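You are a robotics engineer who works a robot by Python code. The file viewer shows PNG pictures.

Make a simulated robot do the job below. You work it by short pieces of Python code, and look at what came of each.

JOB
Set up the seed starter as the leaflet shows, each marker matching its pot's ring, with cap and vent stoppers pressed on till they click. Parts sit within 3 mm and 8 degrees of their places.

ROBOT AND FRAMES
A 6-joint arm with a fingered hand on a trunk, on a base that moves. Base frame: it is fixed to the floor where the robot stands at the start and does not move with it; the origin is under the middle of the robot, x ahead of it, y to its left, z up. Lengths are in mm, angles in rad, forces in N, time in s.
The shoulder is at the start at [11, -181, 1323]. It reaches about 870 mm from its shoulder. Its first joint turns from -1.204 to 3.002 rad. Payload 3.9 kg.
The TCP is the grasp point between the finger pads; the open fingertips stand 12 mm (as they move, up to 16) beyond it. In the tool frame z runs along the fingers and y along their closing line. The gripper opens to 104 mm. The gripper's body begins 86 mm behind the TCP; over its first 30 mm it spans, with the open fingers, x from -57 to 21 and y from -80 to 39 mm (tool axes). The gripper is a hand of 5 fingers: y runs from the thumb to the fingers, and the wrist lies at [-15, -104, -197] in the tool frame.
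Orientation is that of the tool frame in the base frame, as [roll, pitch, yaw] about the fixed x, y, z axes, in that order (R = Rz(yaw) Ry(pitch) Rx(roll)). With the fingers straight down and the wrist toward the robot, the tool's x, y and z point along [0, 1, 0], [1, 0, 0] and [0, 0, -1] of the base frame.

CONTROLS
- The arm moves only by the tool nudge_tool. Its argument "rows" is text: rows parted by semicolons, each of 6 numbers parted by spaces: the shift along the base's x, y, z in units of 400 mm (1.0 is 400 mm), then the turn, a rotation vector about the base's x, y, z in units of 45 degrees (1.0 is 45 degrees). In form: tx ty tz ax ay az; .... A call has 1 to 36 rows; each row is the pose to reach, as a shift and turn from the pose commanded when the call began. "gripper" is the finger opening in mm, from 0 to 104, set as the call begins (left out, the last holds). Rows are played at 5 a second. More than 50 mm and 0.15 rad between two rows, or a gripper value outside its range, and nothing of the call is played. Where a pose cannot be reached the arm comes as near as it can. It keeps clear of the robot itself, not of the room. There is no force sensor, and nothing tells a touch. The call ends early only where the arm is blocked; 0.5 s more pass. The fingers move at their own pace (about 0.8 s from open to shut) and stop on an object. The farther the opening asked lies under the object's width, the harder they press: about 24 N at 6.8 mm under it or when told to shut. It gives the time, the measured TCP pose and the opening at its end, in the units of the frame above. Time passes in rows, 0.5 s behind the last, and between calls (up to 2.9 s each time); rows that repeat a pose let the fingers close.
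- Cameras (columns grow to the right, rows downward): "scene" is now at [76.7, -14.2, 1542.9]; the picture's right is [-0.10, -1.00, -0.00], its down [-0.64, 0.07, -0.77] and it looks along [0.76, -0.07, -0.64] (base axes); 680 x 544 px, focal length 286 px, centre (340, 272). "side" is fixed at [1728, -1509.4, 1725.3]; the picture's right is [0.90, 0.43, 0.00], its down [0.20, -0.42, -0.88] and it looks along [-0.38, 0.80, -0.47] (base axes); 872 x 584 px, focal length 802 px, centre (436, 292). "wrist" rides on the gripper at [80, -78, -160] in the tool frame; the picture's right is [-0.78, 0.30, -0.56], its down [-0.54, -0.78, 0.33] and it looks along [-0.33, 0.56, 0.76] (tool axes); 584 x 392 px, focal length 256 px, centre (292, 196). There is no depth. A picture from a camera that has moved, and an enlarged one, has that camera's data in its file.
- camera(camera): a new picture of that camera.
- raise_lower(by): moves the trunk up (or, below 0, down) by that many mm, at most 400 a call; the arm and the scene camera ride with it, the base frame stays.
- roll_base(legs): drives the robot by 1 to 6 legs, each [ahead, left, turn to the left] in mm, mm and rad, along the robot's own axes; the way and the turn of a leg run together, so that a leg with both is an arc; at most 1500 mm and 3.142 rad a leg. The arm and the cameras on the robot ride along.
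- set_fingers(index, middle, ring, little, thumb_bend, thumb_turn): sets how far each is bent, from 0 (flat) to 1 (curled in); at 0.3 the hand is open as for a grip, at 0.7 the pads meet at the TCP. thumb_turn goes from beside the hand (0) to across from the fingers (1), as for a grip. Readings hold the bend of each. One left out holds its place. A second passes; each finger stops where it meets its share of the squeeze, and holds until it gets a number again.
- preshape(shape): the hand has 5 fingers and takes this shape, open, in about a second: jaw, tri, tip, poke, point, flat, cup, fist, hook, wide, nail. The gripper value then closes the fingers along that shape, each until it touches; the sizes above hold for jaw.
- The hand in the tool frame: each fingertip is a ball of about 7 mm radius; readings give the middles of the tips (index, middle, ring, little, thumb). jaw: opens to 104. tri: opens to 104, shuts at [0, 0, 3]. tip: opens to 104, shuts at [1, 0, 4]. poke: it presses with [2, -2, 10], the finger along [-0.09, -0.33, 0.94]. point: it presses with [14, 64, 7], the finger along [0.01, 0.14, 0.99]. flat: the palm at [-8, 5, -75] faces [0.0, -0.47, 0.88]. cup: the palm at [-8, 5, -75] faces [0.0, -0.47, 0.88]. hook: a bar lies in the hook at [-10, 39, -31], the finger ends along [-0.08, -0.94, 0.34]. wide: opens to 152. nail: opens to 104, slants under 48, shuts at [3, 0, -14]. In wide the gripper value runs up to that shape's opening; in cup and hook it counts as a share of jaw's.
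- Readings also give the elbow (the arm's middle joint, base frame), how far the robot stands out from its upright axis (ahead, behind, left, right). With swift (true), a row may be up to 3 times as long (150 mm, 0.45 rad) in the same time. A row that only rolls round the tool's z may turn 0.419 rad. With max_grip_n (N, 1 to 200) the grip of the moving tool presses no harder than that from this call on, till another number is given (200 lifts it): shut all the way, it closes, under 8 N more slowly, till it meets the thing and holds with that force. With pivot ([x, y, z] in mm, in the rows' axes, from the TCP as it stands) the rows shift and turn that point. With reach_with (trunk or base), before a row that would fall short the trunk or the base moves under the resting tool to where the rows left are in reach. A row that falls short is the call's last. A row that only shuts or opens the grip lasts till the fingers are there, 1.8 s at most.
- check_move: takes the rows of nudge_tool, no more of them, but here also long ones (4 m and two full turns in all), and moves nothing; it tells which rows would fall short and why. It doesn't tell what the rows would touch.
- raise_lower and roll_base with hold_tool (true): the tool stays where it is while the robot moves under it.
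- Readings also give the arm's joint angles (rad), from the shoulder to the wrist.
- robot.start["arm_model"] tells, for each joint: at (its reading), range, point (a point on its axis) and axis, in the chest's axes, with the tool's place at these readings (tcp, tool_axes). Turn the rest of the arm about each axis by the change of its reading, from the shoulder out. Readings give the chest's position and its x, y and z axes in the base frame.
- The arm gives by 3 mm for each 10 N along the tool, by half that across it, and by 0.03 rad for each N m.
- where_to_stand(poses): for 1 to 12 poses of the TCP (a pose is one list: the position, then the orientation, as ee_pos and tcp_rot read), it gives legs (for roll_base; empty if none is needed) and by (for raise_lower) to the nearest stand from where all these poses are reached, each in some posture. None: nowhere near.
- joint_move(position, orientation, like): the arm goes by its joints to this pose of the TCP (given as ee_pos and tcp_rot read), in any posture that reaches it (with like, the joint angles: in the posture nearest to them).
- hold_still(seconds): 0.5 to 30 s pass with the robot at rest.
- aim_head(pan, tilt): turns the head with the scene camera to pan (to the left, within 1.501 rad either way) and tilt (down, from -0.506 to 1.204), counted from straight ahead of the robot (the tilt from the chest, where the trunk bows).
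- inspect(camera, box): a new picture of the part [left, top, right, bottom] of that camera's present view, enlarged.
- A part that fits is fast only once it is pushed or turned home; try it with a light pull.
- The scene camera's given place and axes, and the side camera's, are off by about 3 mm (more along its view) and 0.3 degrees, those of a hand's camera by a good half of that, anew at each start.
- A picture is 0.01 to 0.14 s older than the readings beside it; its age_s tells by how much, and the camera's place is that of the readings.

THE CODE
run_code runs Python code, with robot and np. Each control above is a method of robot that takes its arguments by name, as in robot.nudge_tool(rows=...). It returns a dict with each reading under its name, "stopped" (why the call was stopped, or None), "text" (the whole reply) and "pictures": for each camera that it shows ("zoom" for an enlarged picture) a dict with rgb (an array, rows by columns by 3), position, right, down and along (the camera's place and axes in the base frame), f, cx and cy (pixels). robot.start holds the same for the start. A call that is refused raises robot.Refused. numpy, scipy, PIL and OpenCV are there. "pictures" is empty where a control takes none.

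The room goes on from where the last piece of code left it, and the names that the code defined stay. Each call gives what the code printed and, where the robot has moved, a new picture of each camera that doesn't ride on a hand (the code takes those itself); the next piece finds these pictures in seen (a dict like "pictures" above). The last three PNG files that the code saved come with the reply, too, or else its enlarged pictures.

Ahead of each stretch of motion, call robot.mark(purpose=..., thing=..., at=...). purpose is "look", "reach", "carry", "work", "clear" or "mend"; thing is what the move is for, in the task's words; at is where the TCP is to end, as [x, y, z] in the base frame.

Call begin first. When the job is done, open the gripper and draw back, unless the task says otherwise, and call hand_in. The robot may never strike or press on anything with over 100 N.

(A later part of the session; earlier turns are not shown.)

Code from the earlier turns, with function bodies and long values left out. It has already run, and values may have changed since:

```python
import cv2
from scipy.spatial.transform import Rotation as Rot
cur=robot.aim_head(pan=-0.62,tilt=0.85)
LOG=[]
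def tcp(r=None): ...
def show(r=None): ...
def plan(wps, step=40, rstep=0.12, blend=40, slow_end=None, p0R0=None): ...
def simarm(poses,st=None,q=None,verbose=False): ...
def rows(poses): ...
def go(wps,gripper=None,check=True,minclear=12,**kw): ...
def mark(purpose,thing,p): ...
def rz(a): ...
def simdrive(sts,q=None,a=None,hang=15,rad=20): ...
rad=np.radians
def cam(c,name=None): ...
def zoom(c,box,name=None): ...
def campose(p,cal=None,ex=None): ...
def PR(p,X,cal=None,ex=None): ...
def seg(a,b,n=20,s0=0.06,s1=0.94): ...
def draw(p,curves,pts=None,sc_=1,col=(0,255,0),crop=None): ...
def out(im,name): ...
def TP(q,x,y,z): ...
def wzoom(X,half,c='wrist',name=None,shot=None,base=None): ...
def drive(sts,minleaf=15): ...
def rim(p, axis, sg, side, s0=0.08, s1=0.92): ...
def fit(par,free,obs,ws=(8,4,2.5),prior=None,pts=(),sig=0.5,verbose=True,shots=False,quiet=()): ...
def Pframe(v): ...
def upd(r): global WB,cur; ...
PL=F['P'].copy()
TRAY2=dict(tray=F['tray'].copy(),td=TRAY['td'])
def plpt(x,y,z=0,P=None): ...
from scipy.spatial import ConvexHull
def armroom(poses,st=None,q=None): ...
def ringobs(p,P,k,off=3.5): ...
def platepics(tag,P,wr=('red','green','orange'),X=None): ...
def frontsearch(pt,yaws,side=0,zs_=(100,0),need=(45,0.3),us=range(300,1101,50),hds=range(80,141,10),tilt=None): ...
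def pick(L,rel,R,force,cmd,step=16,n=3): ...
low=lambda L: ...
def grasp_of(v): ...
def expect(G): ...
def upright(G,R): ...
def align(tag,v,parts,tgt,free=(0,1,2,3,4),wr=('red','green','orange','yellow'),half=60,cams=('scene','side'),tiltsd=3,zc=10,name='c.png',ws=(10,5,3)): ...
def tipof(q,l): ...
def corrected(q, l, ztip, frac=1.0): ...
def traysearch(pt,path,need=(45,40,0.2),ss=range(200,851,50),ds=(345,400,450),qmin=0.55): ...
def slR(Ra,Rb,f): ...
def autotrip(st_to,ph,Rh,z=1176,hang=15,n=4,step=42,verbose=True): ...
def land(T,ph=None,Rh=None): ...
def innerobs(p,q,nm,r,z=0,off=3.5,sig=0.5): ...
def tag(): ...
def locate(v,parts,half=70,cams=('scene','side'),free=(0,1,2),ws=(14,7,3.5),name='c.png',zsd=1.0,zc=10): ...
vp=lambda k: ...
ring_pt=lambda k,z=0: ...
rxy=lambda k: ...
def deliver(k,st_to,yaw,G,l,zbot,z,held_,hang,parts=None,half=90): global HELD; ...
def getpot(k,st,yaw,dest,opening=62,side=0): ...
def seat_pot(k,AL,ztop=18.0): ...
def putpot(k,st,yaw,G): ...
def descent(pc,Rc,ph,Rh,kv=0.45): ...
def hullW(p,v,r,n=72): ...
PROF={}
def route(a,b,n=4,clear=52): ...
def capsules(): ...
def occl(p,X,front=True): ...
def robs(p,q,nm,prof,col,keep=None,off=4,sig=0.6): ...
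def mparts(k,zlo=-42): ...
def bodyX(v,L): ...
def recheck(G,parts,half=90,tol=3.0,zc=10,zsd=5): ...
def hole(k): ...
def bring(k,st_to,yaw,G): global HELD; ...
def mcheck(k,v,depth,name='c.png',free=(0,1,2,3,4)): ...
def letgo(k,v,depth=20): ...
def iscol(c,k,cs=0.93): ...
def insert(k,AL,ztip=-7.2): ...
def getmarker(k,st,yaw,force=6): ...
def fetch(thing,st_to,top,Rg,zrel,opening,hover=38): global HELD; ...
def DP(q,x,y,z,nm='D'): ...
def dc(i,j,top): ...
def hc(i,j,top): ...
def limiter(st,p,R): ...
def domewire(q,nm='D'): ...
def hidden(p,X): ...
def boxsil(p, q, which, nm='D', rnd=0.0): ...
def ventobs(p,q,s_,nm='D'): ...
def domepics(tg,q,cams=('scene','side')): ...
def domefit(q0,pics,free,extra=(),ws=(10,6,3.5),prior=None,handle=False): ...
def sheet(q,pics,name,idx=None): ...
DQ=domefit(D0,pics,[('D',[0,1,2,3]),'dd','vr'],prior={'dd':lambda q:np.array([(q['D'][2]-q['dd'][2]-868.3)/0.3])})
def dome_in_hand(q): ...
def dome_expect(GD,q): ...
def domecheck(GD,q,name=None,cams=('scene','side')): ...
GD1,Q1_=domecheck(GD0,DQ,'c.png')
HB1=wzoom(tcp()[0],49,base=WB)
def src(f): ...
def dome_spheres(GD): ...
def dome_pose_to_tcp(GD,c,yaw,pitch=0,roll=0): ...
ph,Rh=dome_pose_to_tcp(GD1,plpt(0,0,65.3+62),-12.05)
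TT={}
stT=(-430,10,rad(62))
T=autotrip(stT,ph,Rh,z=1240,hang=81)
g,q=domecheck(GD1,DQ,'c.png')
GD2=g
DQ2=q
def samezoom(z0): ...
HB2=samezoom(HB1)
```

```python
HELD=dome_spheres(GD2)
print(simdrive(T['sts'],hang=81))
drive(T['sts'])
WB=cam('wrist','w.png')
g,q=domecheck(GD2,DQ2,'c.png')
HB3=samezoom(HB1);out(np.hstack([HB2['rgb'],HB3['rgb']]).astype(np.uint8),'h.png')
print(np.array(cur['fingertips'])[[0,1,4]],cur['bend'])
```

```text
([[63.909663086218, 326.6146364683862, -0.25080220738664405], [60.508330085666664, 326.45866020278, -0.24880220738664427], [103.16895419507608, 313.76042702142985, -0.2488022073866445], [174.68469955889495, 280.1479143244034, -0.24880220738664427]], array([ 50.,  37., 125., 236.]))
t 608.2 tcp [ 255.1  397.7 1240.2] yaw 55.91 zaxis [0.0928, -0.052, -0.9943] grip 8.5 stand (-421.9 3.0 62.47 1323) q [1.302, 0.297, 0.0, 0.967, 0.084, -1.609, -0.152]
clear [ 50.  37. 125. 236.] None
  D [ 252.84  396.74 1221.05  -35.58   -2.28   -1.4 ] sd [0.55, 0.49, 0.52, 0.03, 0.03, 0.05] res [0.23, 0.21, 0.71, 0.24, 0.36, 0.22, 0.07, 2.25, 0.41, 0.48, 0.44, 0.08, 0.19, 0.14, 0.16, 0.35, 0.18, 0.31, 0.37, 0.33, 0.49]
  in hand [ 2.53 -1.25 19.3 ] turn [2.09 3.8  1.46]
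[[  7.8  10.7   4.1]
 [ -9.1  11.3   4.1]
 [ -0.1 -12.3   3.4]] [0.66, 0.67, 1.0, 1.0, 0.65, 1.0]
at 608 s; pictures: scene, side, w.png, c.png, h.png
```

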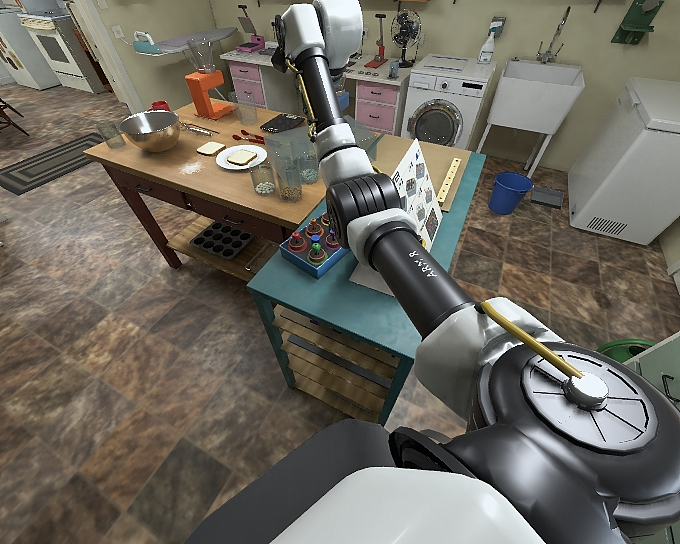

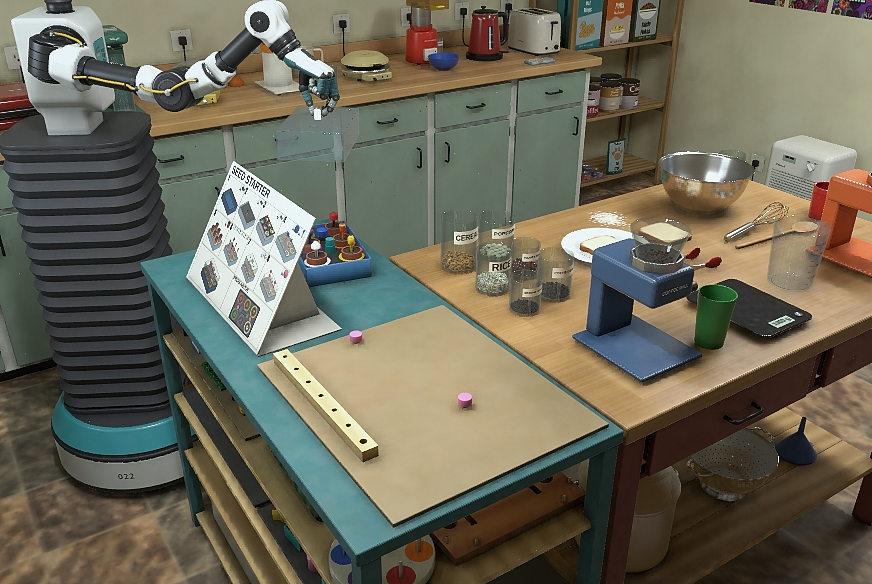

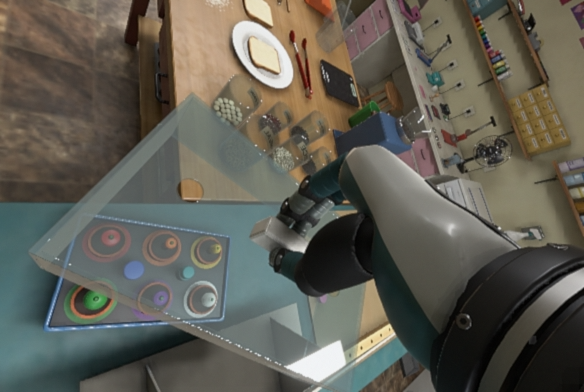

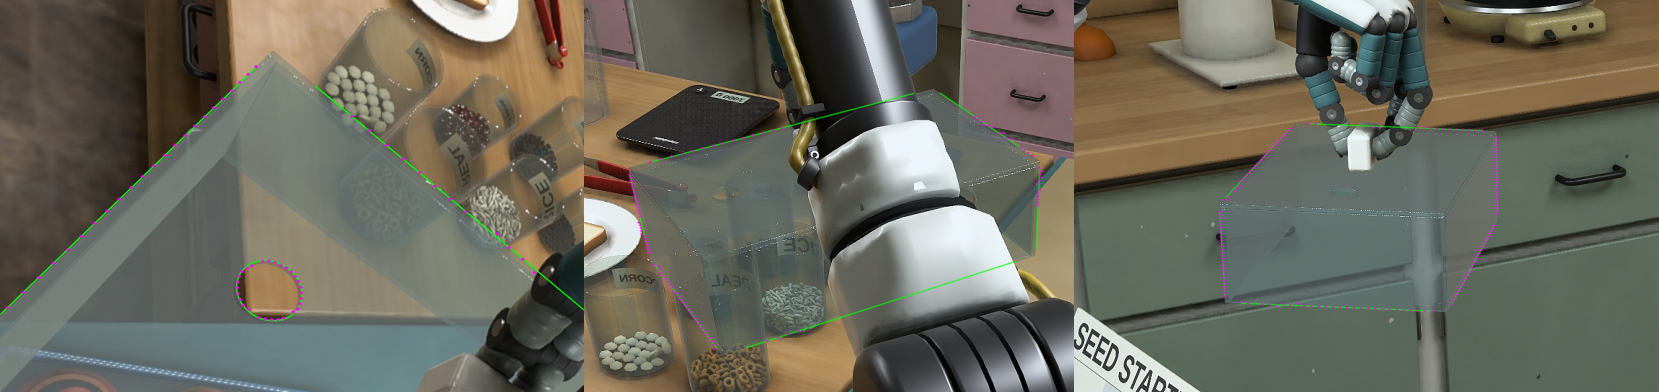

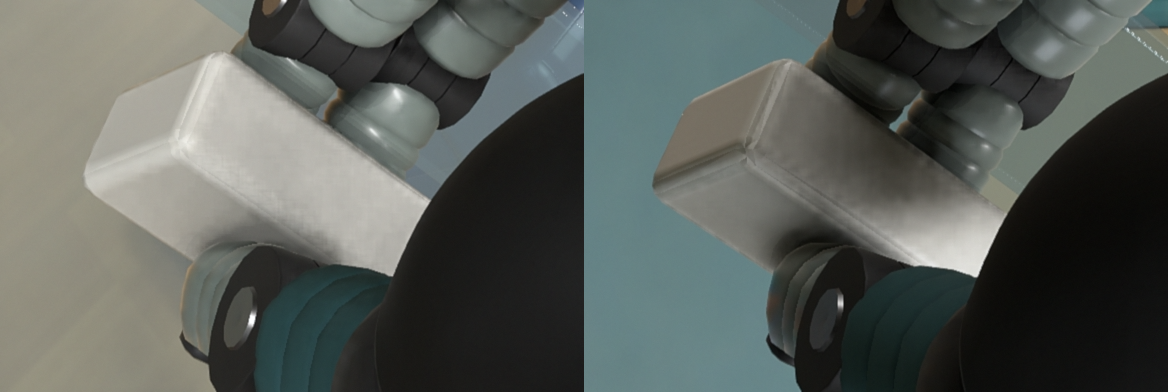

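```python
GD3=g;DQ3=q
print({k:np.round(v,1).tolist() for k,v in PROF.items()} if isinstance(PROF,dict) else PROF)
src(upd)
def rimobs(p_,q,skip=()):
    o=[]
    for ax_ in 'xy':
        for sg in(-1,1):
            fn=rim(p_,ax_,sg,1);X=fn(q)
            kp=~hidden(p_,X)
            # only where the rim's outer edge is a true silhouette against the table (far walls)
            ow=(TP(q,0,sg,0) if ax_=='x' else TP(q,sg,0,0))-TP(q,0,0,0)
            if ow@(campose(p_)[0]-X.mean(0))>0: continue
            if kp.sum()>3:o.append((p_,fn,dict(mask=lambda m,kp=kp:kp,thr=4)))
    return o
def domeplate(GD,q0,name='c.png',wr=('red','green','orange','purple'),ws=(10,6,3.5)):
    q=dome_expect(GD,q0);tg=tag();pics=domepics(tg,q);pp,o=platepics(tg,PL,wr,plpt(0,0,25));q['P']=PL.copy()
    pr={'D':(q['D'].copy(),[5,5,5,4,4,4]),'P':(PL,[3,3,1.5,1,.1,.1])}
    q1=fit(dict(P=PL),[('P',[0,1,2,3])],o,ws=(12,6),prior={'P':pr['P']},shots=True,verbose=False)
    q.update({k:v for k,v in q1.items() if not k.startswith('_')})
    q=domefit(q,pics,['D',('P',[0,1,2,3])],extra=o,prior=pr,ws=ws)
    P=q['P'];c,Rd=Pframe(q['D']);bot=DP(q,0,0,-65.3);e=rz(-rad(P[3]))@(bot-P[:3])
    print('  P',P[:4].round(2),'dome bottom in plate',e.round(2),'yaw diff %.2f'%(q['D'][3]-P[3]),'rings',[r_[0] for r_ in q['_res'][q['_n']:]])
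    o_,Rc=campose(pics[0],None,q['ex_w'+tg]);o0,R0=campose(pics[0],None,np.zeros(6));dR=Rc@R0.T;p,R=tcp();pt=o_+dR@(p-o0);g=((dR@R).T@(c-pt),(dR@R).T@Rd)
    print('  in hand',g[0].round(2),'turn',np.degrees(Rot.from_matrix(g[1]@np.array([[-1,0,0],[0,1,0],[0,0,-1.]])).as_rotvec()).round(2),'hand corr',(pt-p).round(1),np.degrees(Rot.from_matrix(dR).as_rotvec()).round(2))
    q['_pics']=pics+list(pp.values());q['_g']=g
    if name:sheet(q,q['_pics'],name,idx=(0,1,4,5,len(q['_pics'])-2,len(q['_pics'])-1))
    return q
q=domeplate(GD3,DQ3)
```

```text
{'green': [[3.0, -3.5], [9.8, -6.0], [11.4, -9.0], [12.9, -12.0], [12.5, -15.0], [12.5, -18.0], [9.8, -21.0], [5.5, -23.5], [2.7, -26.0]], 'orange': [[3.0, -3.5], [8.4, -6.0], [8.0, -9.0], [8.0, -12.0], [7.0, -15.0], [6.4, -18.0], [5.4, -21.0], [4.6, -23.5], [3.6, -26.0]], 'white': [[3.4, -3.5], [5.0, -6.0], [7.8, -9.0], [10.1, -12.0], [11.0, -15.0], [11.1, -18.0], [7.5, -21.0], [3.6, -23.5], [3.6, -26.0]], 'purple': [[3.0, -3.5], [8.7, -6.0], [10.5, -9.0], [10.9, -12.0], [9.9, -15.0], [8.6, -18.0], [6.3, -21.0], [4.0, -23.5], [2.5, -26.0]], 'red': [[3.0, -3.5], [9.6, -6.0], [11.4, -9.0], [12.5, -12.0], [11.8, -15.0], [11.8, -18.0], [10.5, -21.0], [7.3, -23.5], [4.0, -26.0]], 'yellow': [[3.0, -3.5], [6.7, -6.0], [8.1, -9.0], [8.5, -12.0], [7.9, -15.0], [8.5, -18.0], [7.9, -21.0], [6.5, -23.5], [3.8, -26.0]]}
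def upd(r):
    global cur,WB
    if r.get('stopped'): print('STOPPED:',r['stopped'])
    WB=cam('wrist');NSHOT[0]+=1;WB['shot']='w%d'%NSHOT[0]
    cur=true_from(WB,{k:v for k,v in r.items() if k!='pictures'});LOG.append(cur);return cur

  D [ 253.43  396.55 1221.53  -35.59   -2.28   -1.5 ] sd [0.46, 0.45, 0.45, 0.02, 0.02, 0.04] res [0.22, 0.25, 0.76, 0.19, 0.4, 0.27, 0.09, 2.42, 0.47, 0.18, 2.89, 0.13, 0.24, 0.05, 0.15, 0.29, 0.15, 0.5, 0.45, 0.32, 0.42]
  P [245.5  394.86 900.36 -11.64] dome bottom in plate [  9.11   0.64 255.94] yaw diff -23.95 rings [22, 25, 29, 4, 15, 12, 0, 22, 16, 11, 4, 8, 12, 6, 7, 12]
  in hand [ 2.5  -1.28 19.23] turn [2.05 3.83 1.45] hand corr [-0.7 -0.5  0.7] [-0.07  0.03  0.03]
at 608 s; pictures: c.png
```

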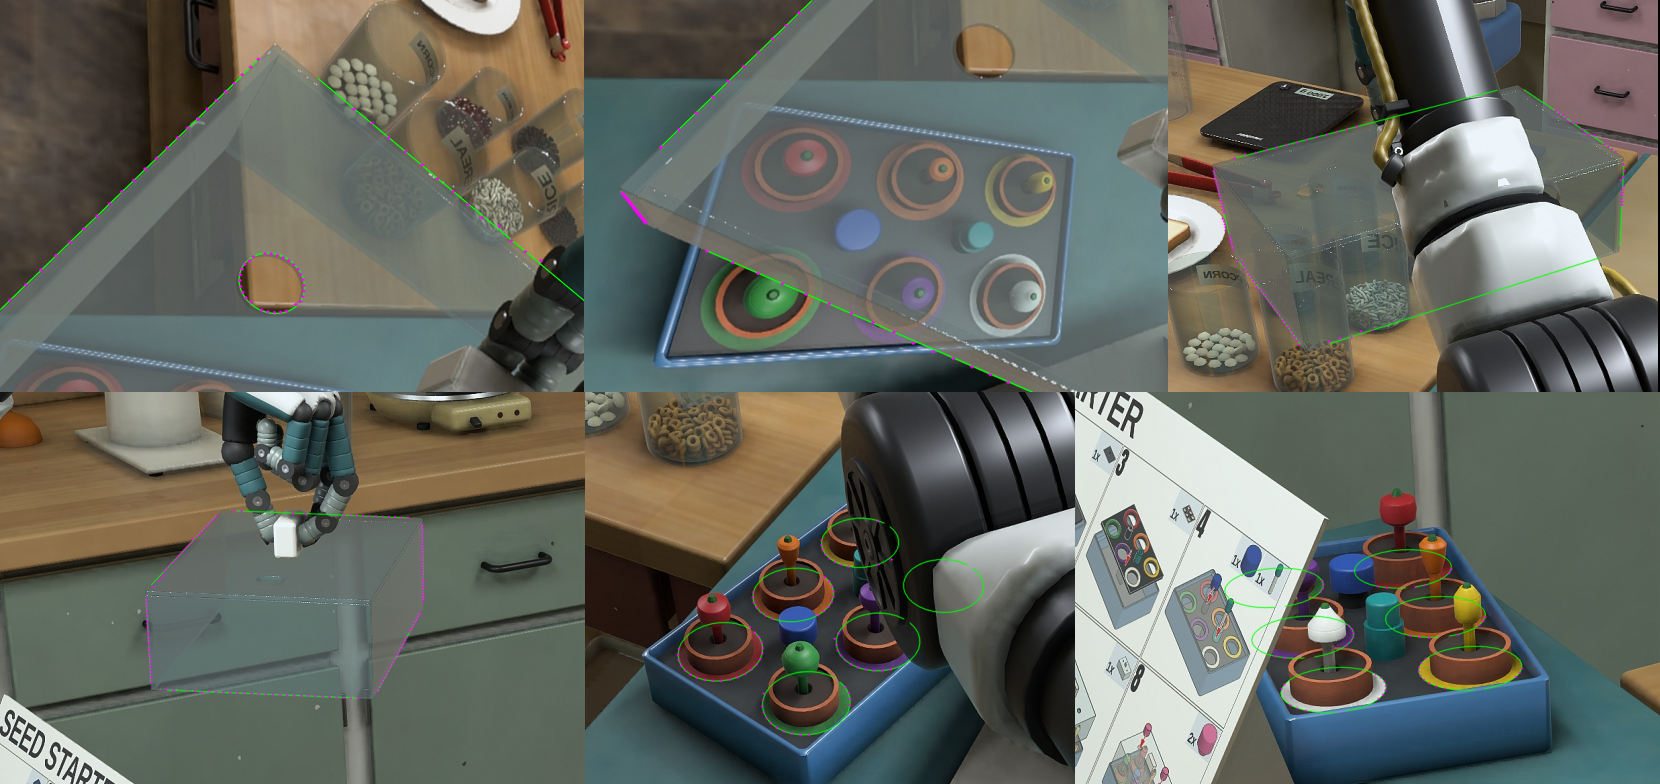

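```python
def dome_corr(q,zb,yaw_off=-0.35,dxy=(0,0)):
    # move of the hand that brings the measured dome level, square and centred, bottom zb over the plate
    p,R=tcp();P=q['P'];c,Rd=Pframe(q['D']);Rt=rz(rad(P[3]+yaw_off));ct=plpt(dxy[0],dxy[1],zb+65.3,P)
    dR=Rt@Rd.T;return ct+dR@(p-c),dR@R
GD3=q['_g'];DQ3=q;HELD=dome_spheres(GD3)
ph,Rh=dome_corr(q,28);p,R=tcp()
w=[(ph+[0,0,75],Rh),(ph,Rh)]
P_=plan(w,step=36,rstep=0.12,slow_end=8);print(len(P_),simarm(P_),armroom(P_[-3:]));print(ph,Rh)
for a,b in P_:print(a.round(1),np.degrees(Rot.from_matrix(b@Rh.T).as_rotvec()).round(1))
```

```text
10 (array([ 46.69, 115.96,   0.45]), array([ 0.94,  0.39,  0.  ,  0.87,  0.54, -1.23, -0.58])) 217.94424395548242
[ 247.19  395.97 1012.32] [[-0.98  0.18  0.07]
 [ 0.18  0.98  0.02]
 [-0.07  0.04 -1.  ]]
[ 254.4  397.6 1225.8] [ -2.1  -1.4 -21.4]
[ 252.9  397.2 1197. ] [ -1.7  -1.1 -17. ]
[ 251.   396.8 1161.1] [ -1.1  -0.7 -11.4]
[ 249.2  396.4 1125.1] [-0.6 -0.4 -5.8]
[ 247.8  396.1 1089.2] [-0.  -0.  -0.3]
[ 247.2  396.  1053.2] [ 0. -0. -0.]
[ 247.2  396.  1032.8] [ 0. -0. -0.]
[ 247.2  396.  1022.5] [ 0. -0. -0.]
[ 247.2  396.  1014.5] [ 0. -0. -0.]
[ 247.2  396.  1012.3] [ 0. -0. -0.]
at 608 s; pictures: none, as the robot has not moved
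```

```python
mark('carry','dome',ph-[0,0,28])
go(w,step=36,rstep=0.12,slow_end=8)
q=domeplate(GD3,DQ3)
print(np.array(cur['fingertips'])[[0,1,4]])
```

```text
t 610.6 tcp [ 247.1  394.1 1012.2] yaw 79.36 zaxis [0.0716, 0.0251, -0.9971] grip 8.5 stand (-421.8 2.9 62.47 1323) q [0.904, 0.393, 0.0, 0.967, 0.545, -1.271, -0.55]
  D [245.81 393.96 992.3  -12.22   0.15  -0.05] sd [0.55, 0.52, 0.52, 0.03, 0.04, 0.06] res [0.2, 0.11, 0.73, 0.11, 0.04, 0.27, 0.18, 0.3, 2.03, 0.09, 0.09, 0.17, 0.06, 0.76, 0.4, 1.6, 0.23]
  P [245.37 394.31 900.47 -11.67] dome bottom in plate [ 0.33 -0.31 26.54] yaw diff -0.54 rings [1, 9, 18, 0, 11, 6, 0, 10, 8, 14, 4, 3, 12, 5, 7, 12]
  in hand [ 2.38 -1.25 19.21] turn [2.33 3.8  1.51] hand corr [-0.1  0.2 -0.5] [0.07 0.08 0.  ]
[[  7.8  10.7   4.1]
 [ -9.1  11.3   4.1]
 [ -0.1 -12.3   3.4]]
at 611 s; pictures: scene, side, c.png
```

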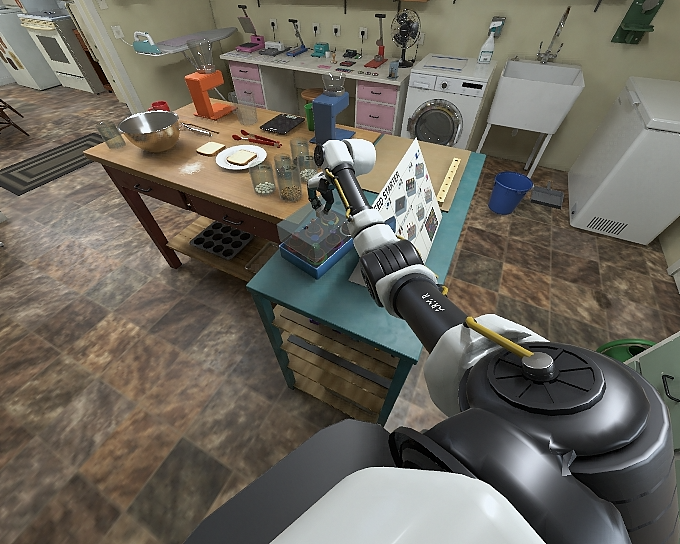

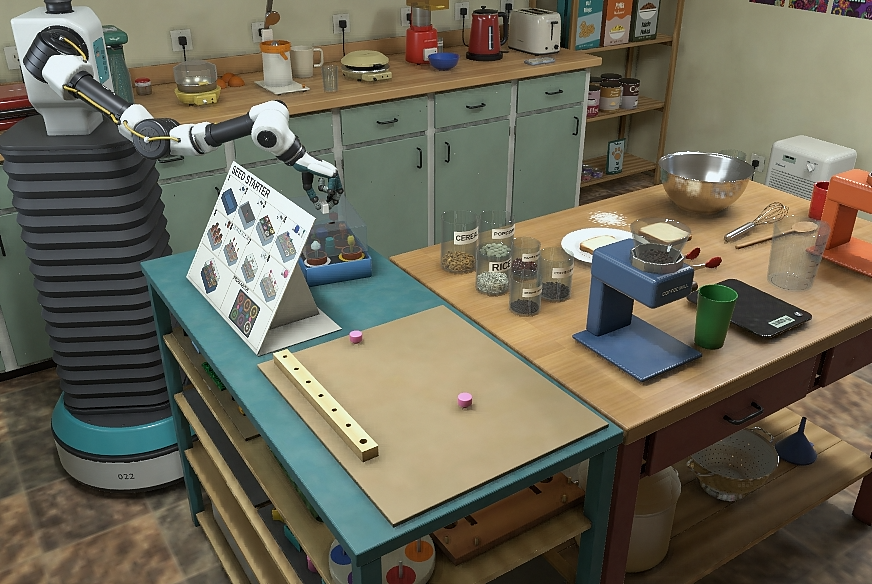

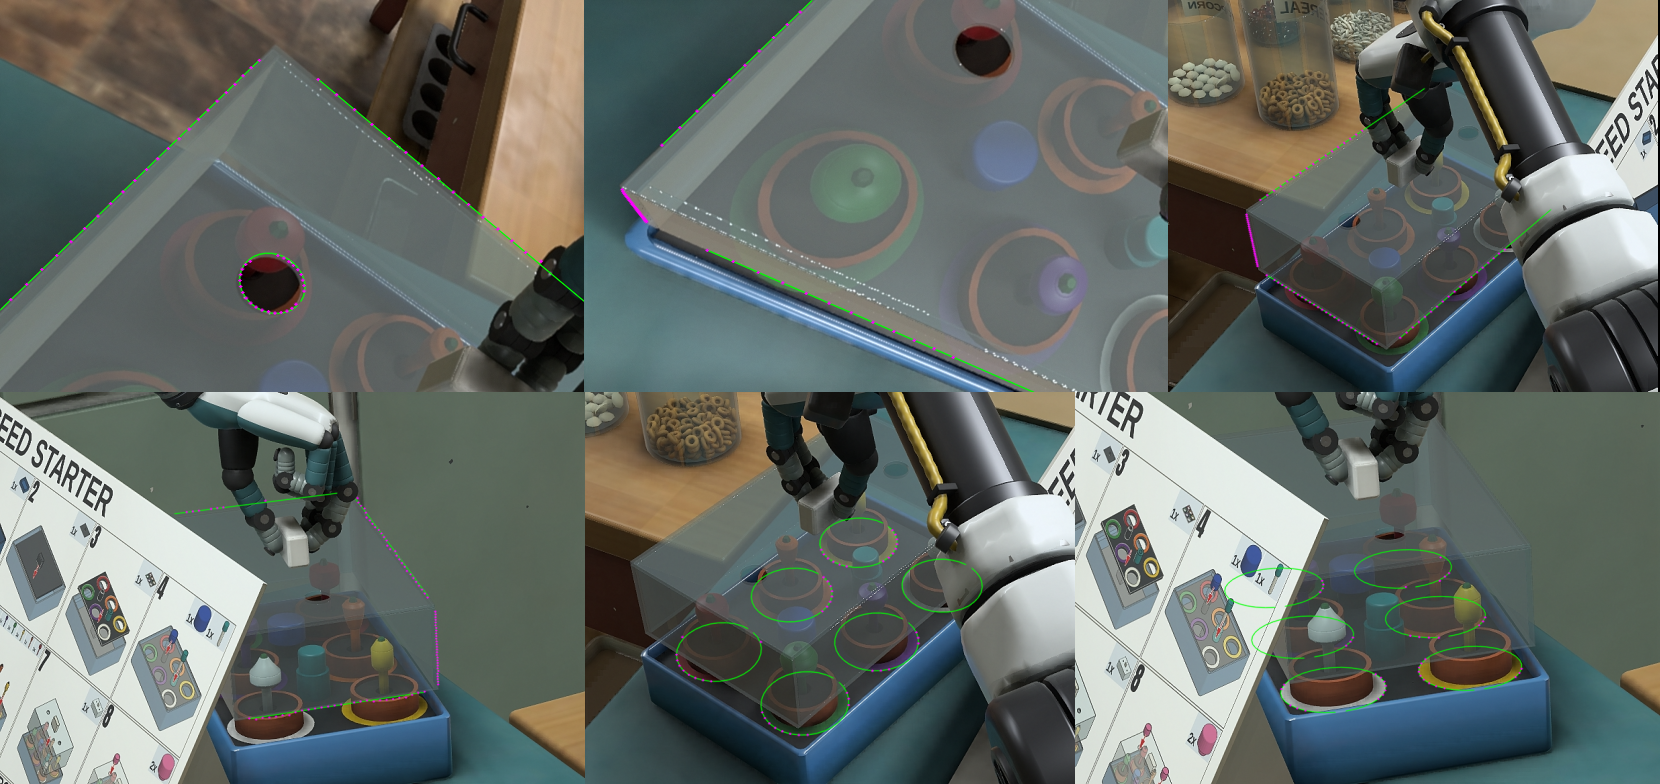

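```python
GD4=q['_g'];DQ4=q
qq={k:v for k,v in q.items() if not k.startswith('_')};qq['tray']=np.r_[q['P'][:2],q['P'][3]-0.35];qq['td']=TRAY2['td'].copy();qq['td'][2]=q['P'][2]+8.2;qq['td'][7]=75
pics=q['_pics'];ps=[pics[0],pics[1],pics[2],pics[-2],pics[-1]]
ims=[]
for p_ in ps:
    cs=[rim(p_,a,s_,sd,0.02,0.98)(qq) for a in 'xy' for s_ in(-1,1) for sd in(1,)]
    old=p_.get('ex');p_['ex']=q['ex_'+p_['shot']];im=draw(p_,cs,None,1);p_['ex']=old
    ims.append(cv2.resize(im,None,fx=500/im.shape[0],fy=500/im.shape[0]))
W_=max(sum(i.shape[1] for i in r_) for r_ in (ims[:2],ims[3:]))
out(np.vstack([np.pad(np.hstack(r_),((0,0),(0,W_-sum(i.shape[1] for i in r_)),(0,0))) for r_ in (ims[:2],ims[3:])]),'c.png')
```

```text
at 611 s; pictures: c.png
```

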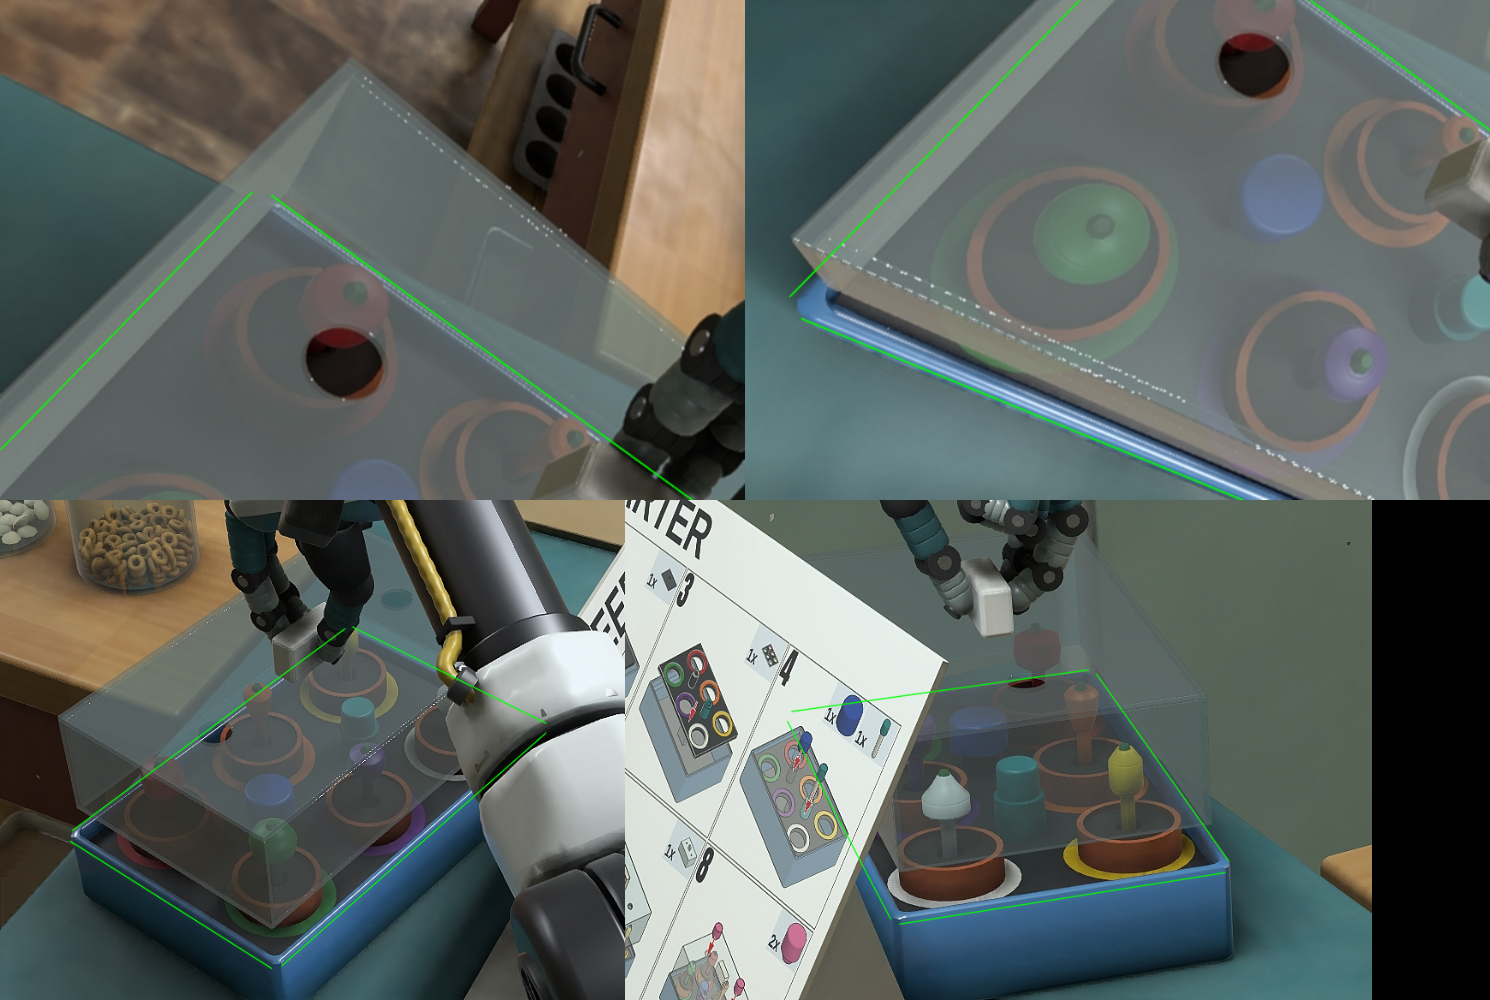

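```python
ph,Rh=dome_corr(DQ4,-0.3);print(ph-tcp()[0])
go([(ph+[0,0,14],Rh),(ph,Rh)],step=9,slow_end=3,blend=4)
q=domeplate(GD4,DQ4)
print(np.array(cur['fingertips'])[[0,1,4]])
```

```text
[ -0.5    0.34 -26.83]
t 612.1 tcp [246.8 394.3 989.6] yaw 79.39 zaxis [0.073, 0.0268, -0.997] grip 8.6 stand (-421.8 2.9 62.47 1322) q [0.885, 0.386, 0.0, 0.925, 0.552, -1.213, -0.574]
  D [242.99 392.53 971.1  -11.96   0.78   0.06] sd [0.59, 0.54, 0.53, 0.05, 0.06, 0.07] res [0.33, 2.6, 0.95, 0.15, 0.17, 0.55, 0.21, 0.16, 0.09, 1.29, 1.21, 0.82, 0.71, 0.56, 0.11, 2.18, 2.02, 0.86]
  P [245.79 393.9  900.73 -11.73] dome bottom in plate [-3.36 -1.84  5.08] yaw diff -0.23 rings [0, 7, 8, 0, 5, 1, 1, 4, 12, 12, 0, 4, 5, 0, 8, 12]
  in hand [ 3.51 -1.45 19.98] turn [2.31 4.85 1.46] hand corr [-1.7 -1.6  1.7] [-0.01 -0.27  0.16]
[[  7.8  10.7   4.1]
 [ -8.7  10.7   3.5]
 [ -0.1 -12.3   3.4]]
at 612 s; pictures: scene, side, c.png
```

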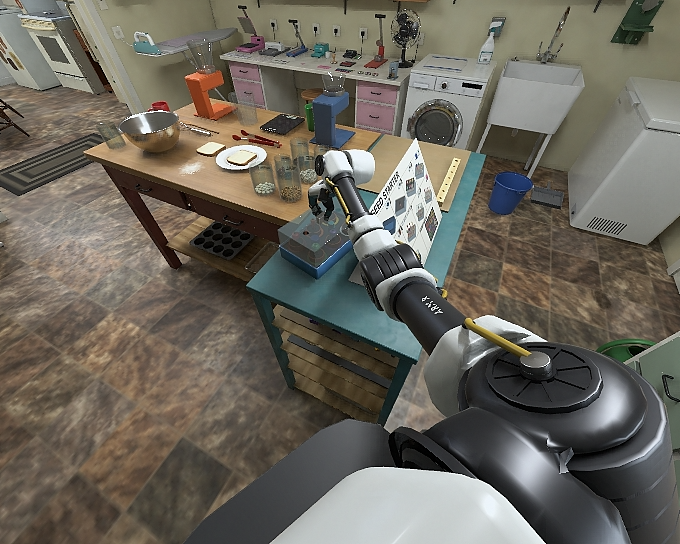

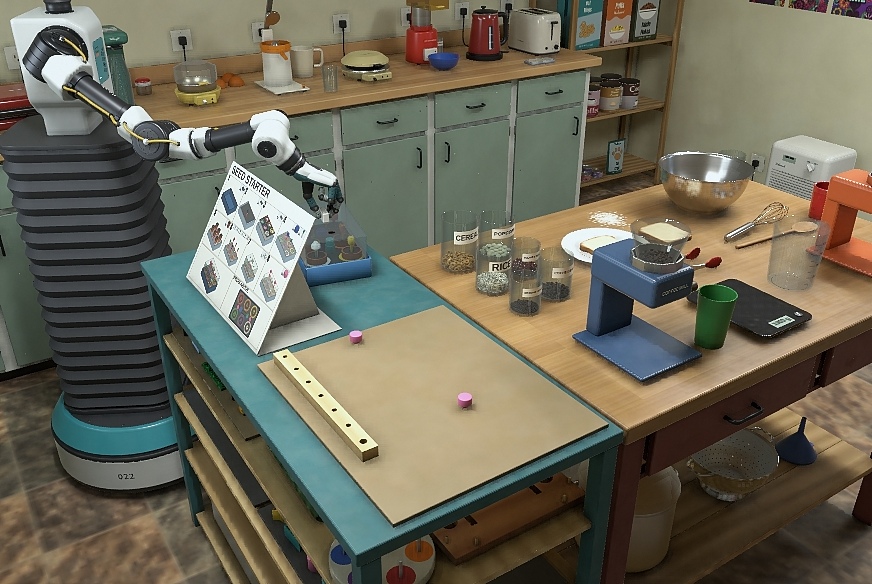

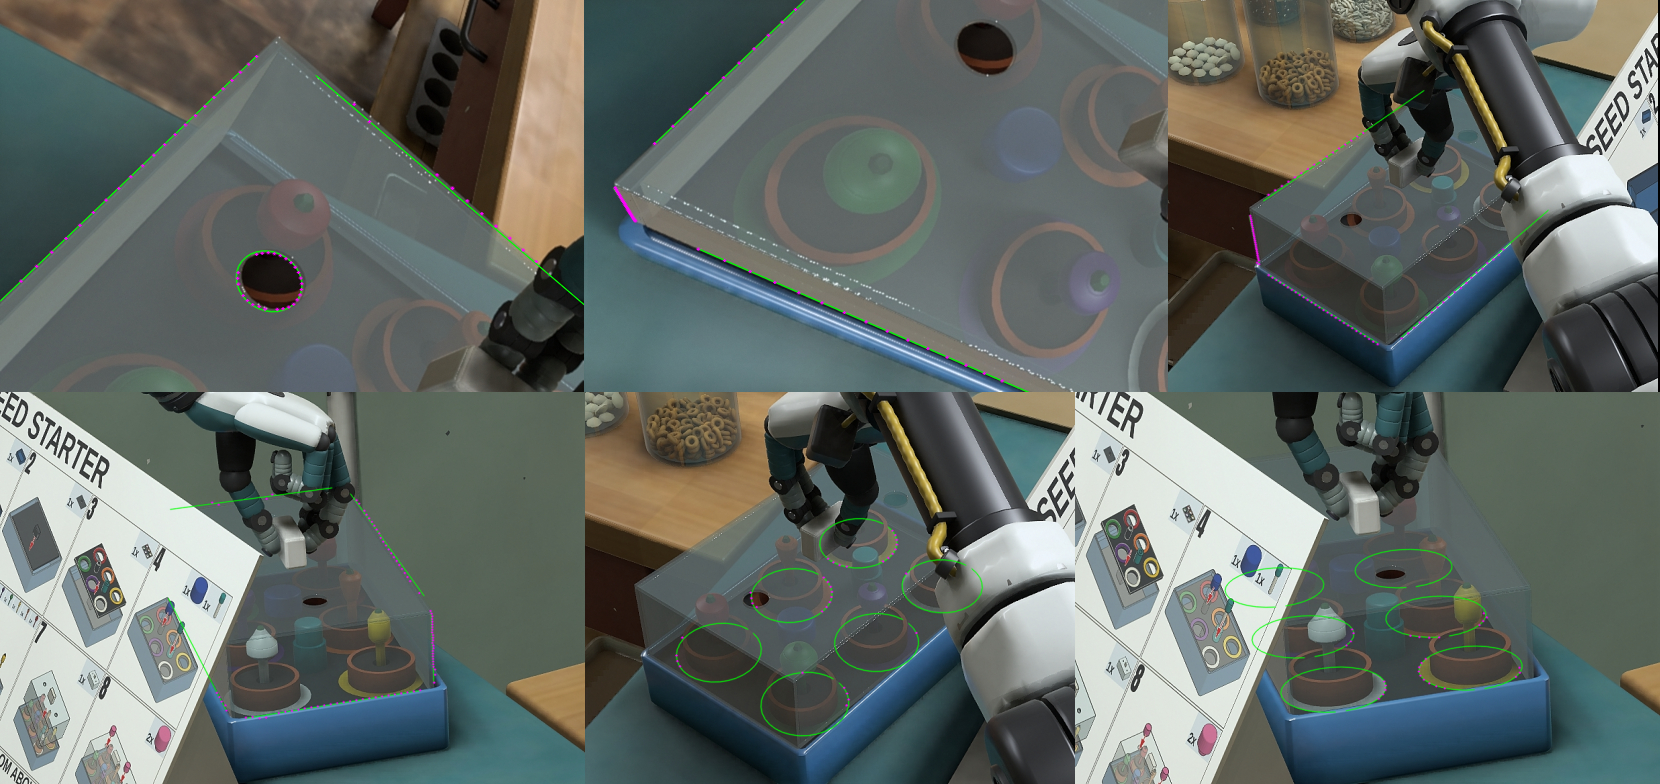

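```python
_boxsil0=boxsil
def boxsil(p,q,which,nm='D',rnd=0.0):
    cs=[(i,j,t) for i in(-1,1) for j in(-1,1) for t in(0,1)]
    def cn(q,c_):
        a,b,H=q[which];return DP(q,c_[0]*a,c_[1]*b,(c_[2]-1)*H if which=='dd' else c_[2]*H,nm)
    uv=PR(p,np.array([cn(q,c_) for c_ in cs]));hv=ConvexHull(uv).vertices;o=[]
    for a,b in zip(hv,np.roll(hv,-1)):
        if np.linalg.norm(uv[a]-uv[b])<25:continue
        fn=lambda q,a=a,b=b:seg(cn(q,cs[a]),cn(q,cs[b]),28,0.07,0.93);X=fn(q);kp=~hidden(p,X)&(X[:,2]>PL[2]+16)
        if kp.sum()>3:o.append((p,fn,dict(mask=lambda m,kp=kp:kp,thr=3)))
    return o
q=domeplate(GD4,DQ4,name=None)
P=q['P']
ims=[wzoom(plpt(-120,-75,6,P),22,'scene'),wzoom(plpt(-120,75,6,P),22,'scene'),wzoom(plpt(120,-75,6,P),30,'side'),wzoom(plpt(120,75,6,P),30,'side'),wzoom(plpt(-118,-75,6,P),49,'wrist'),wzoom(plpt(-118,75,6,P),49,'wrist')]
ims=[cv2.resize(np.array(i['rgb']).astype(np.uint8),(600,440)) for i in ims]
out(np.vstack([np.hstack(ims[:3]),np.hstack(ims[3:])]),'c.png')
print(cur['raw']['ee_pos'] if isinstance(cur['raw'],dict) else cur['raw'],LOG[-2]['raw']['ee_pos'] if isinstance(cur['raw'],dict) else LOG[-2]['raw'])
```

```text
D [244.71 393.95 968.99 -12.21   2.51   0.26] sd [0.61, 0.57, 0.54, 0.05, 0.07, 0.09] res [0.13, 0.64, 0.86, 0.1, 0.09, 0.1, 0.06, 0.31, 0.31, 0.67, 0.46]
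  P [245.77 394.82 900.61 -11.65] dome bottom in plate [-3.72 -0.75  3.15] yaw diff -0.56 rings [0, 7, 8, 0, 6, 0, 1, 2, 12, 12, 0, 4, 4, 0, 8, 12]
  in hand [ 2.94 -1.5  19.77] turn [2.08 6.29 1.57] hand corr [-0.4 -0.  -0.7] [ 0.03  0.01 -0.01]
([699.2, 0.2, 989.1], [3.1, 0.067, 2.402]) ([699.8, 0.8, 1012.4], [3.102, 0.066, 2.403])
at 612 s; pictures: c.png
```

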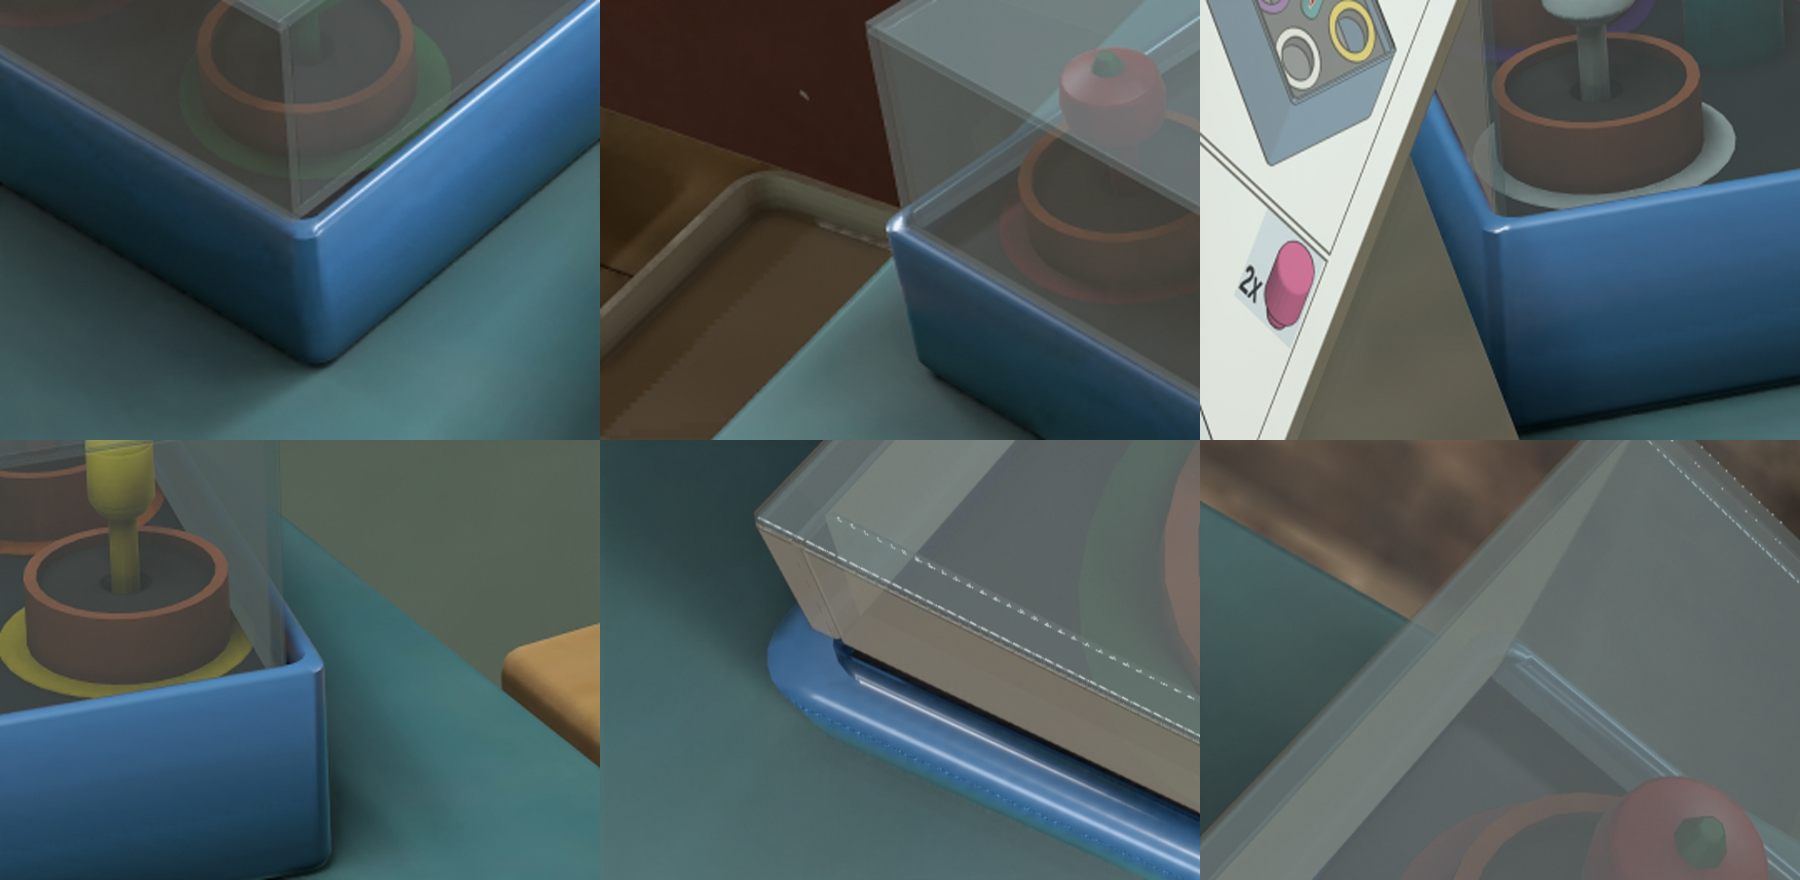

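```python
GD5=q['_g'];DQ5=q
d=rz(rad(P[3]))@np.array([3.5,0.6,0])
mark('mend','dome',tcp()[0]+d-[0,0,4])
p,R=tcp()
upd(robot.nudge_tool(rows=rows([(p+[0,0,3.5],R),(p+d*0.5+[0,0,5.3],R),(p+d+[0,0,5.3],R)])));show()
q=domeplate(GD5,DQ5,name=None)
def corners(q):
    P=q['P'];return np.array([rz(-rad(P[3]))@(DP(q,i*118.5,j*73.5,-65.3)-P[:3]) for i,j in((-1,-1),(-1,1),(1,-1),(1,1))]).round(1)
def cornerpics(P,name='c.png'):
    ims=[wzoom(plpt(-120,-75,6,P),22,'scene'),wzoom(plpt(-120,75,6,P),22,'scene'),wzoom(plpt(120,-75,6,P),30,'side'),wzoom(plpt(120,75,6,P),30,'side'),wzoom(plpt(-118,-75,6,P),49,'wrist'),wzoom(plpt(-118,75,6,P),49,'wrist')]
    ims=[cv2.resize(np.array(i['rgb']).astype(np.uint8),(600,440)) for i in ims]
    out(np.vstack([np.hstack(ims[:3]),np.hstack(ims[3:])]),name)
print(corners(q));cornerpics(q['P'])
```

```text
t 613.1 tcp [250.  393.7 990.6] yaw 79.38 zaxis [0.073, 0.0256, -0.997] grip 8.6 stand (-421.8 2.9 62.47 1322) q [0.899, 0.389, 0.0, 0.908, 0.552, -1.215, -0.581]
  D [248.27 393.57 969.76 -12.18   1.03   0.27] sd [0.61, 0.57, 0.54, 0.04, 0.06, 0.08] res [0.27, 0.74, 0.76, 0.18, 0.15, 0.11, 0.14, 0.41, 0.25, 0.74, 0.35]
  P [245.67 394.51 900.34 -11.66] dome bottom in plate [ 1.56 -0.07  4.12] yaw diff -0.52 rings [0, 8, 9, 0, 3, 1, 1, 4, 11, 12, 0, 2, 5, 0, 8, 14]
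  in hand [ 2.54 -1.46 20.08] turn [2.01 4.75 1.5 ] hand corr [-0.4  0.3 -0.6] [ 0.04  0.09 -0.01]
[[-117.6  -72.5    5.9]
 [-116.2   74.5    6.6]
 [ 119.4  -74.6    1.6]
 [ 120.7   72.3    2.3]]
at 613 s; pictures: scene, side, c.png
```

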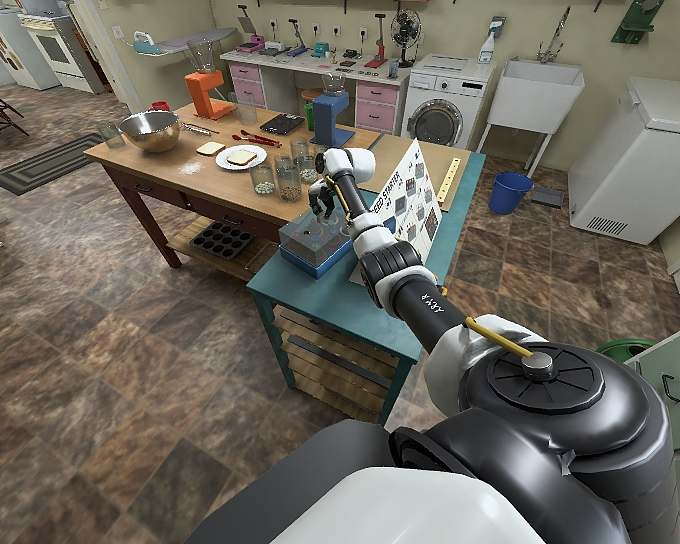

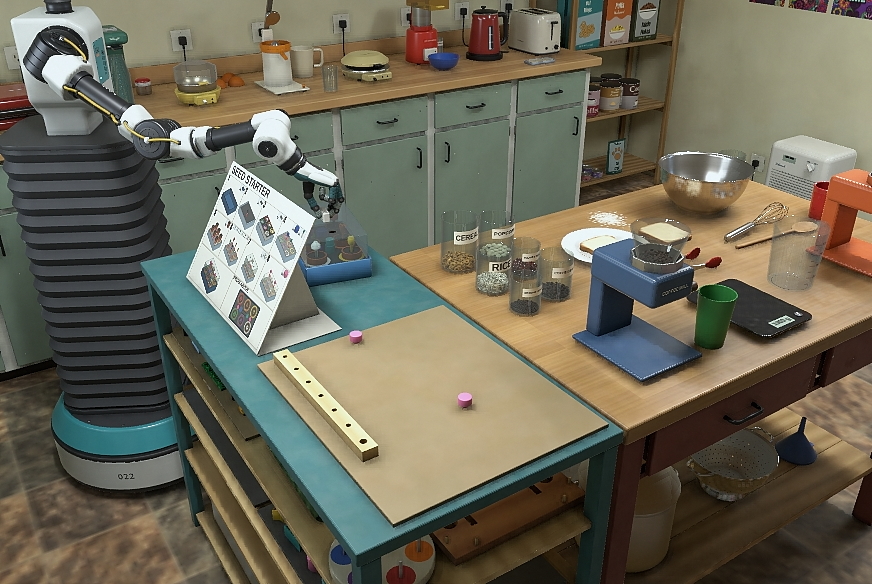

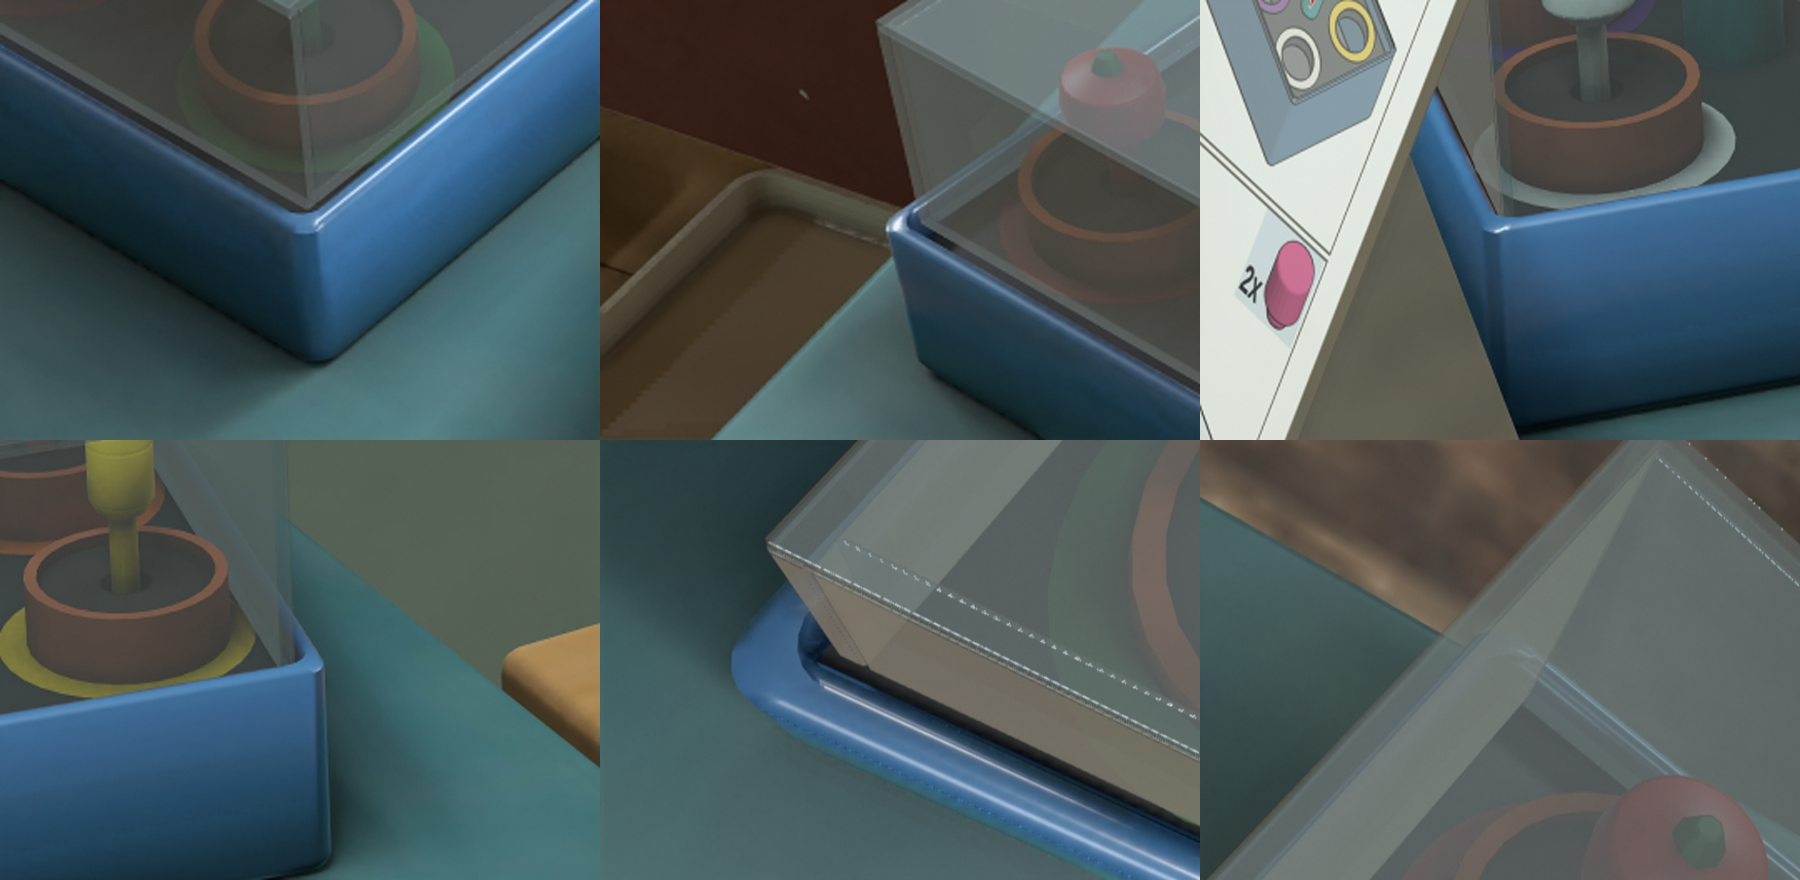

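```python
GD5=q['_g'];DQ5=q
ph,Rh=dome_corr(q,-0.3,dxy=(0.7,0));p,R=tcp();print(ph-p)
mark('carry','dome',ph)
upd(robot.nudge_tool(rows=rows([(p+(ph-p)*s_,slR(R,Rh,s_)) for s_ in(0.4,0.75,1)])));show()
q=domeplate(GD5,DQ5,name=None)
print(corners(q));cornerpics(q['P'])
```

```text
[-2.26  0.97 -4.39]
t 613.9 tcp [249.  396.3 985.4] yaw 79.84 zaxis [0.093, 0.0145, -0.9956] grip 8.6 stand (-421.8 2.9 62.47 1322) q [0.89, 0.377, 0.0, 0.916, 0.525, -1.204, -0.586]
  D [247.01 395.35 966.84 -12.03  -0.61  -0.31] sd [0.6, 0.56, 0.54, 0.04, 0.06, 0.08] res [0.23, 0.14, 0.86, 0.13, 0.14, 0.15, 0.35, 0.07, 0.03, 1.56, 1.14, 0.28]
  P [245.28 394.78 899.69 -11.65] dome bottom in plate [2.27 0.55 1.86] yaw diff -0.38 rings [0, 8, 9, 0, 4, 1, 1, 1, 12, 12, 0, 2, 5, 0, 8, 14]
  in hand [ 2.61 -1.29 19.17] turn [2.22 4.34 1.64] hand corr [-1.  -0.5  0.8] [ 0.08  0.12 -0.12]
[[-116.7  -72.2    1. ]
 [-115.7   74.8    0.2]
 [ 120.3  -73.7    3.5]
 [ 121.2   73.3    2.7]]
at 614 s; pictures: scene, side, c.png
```

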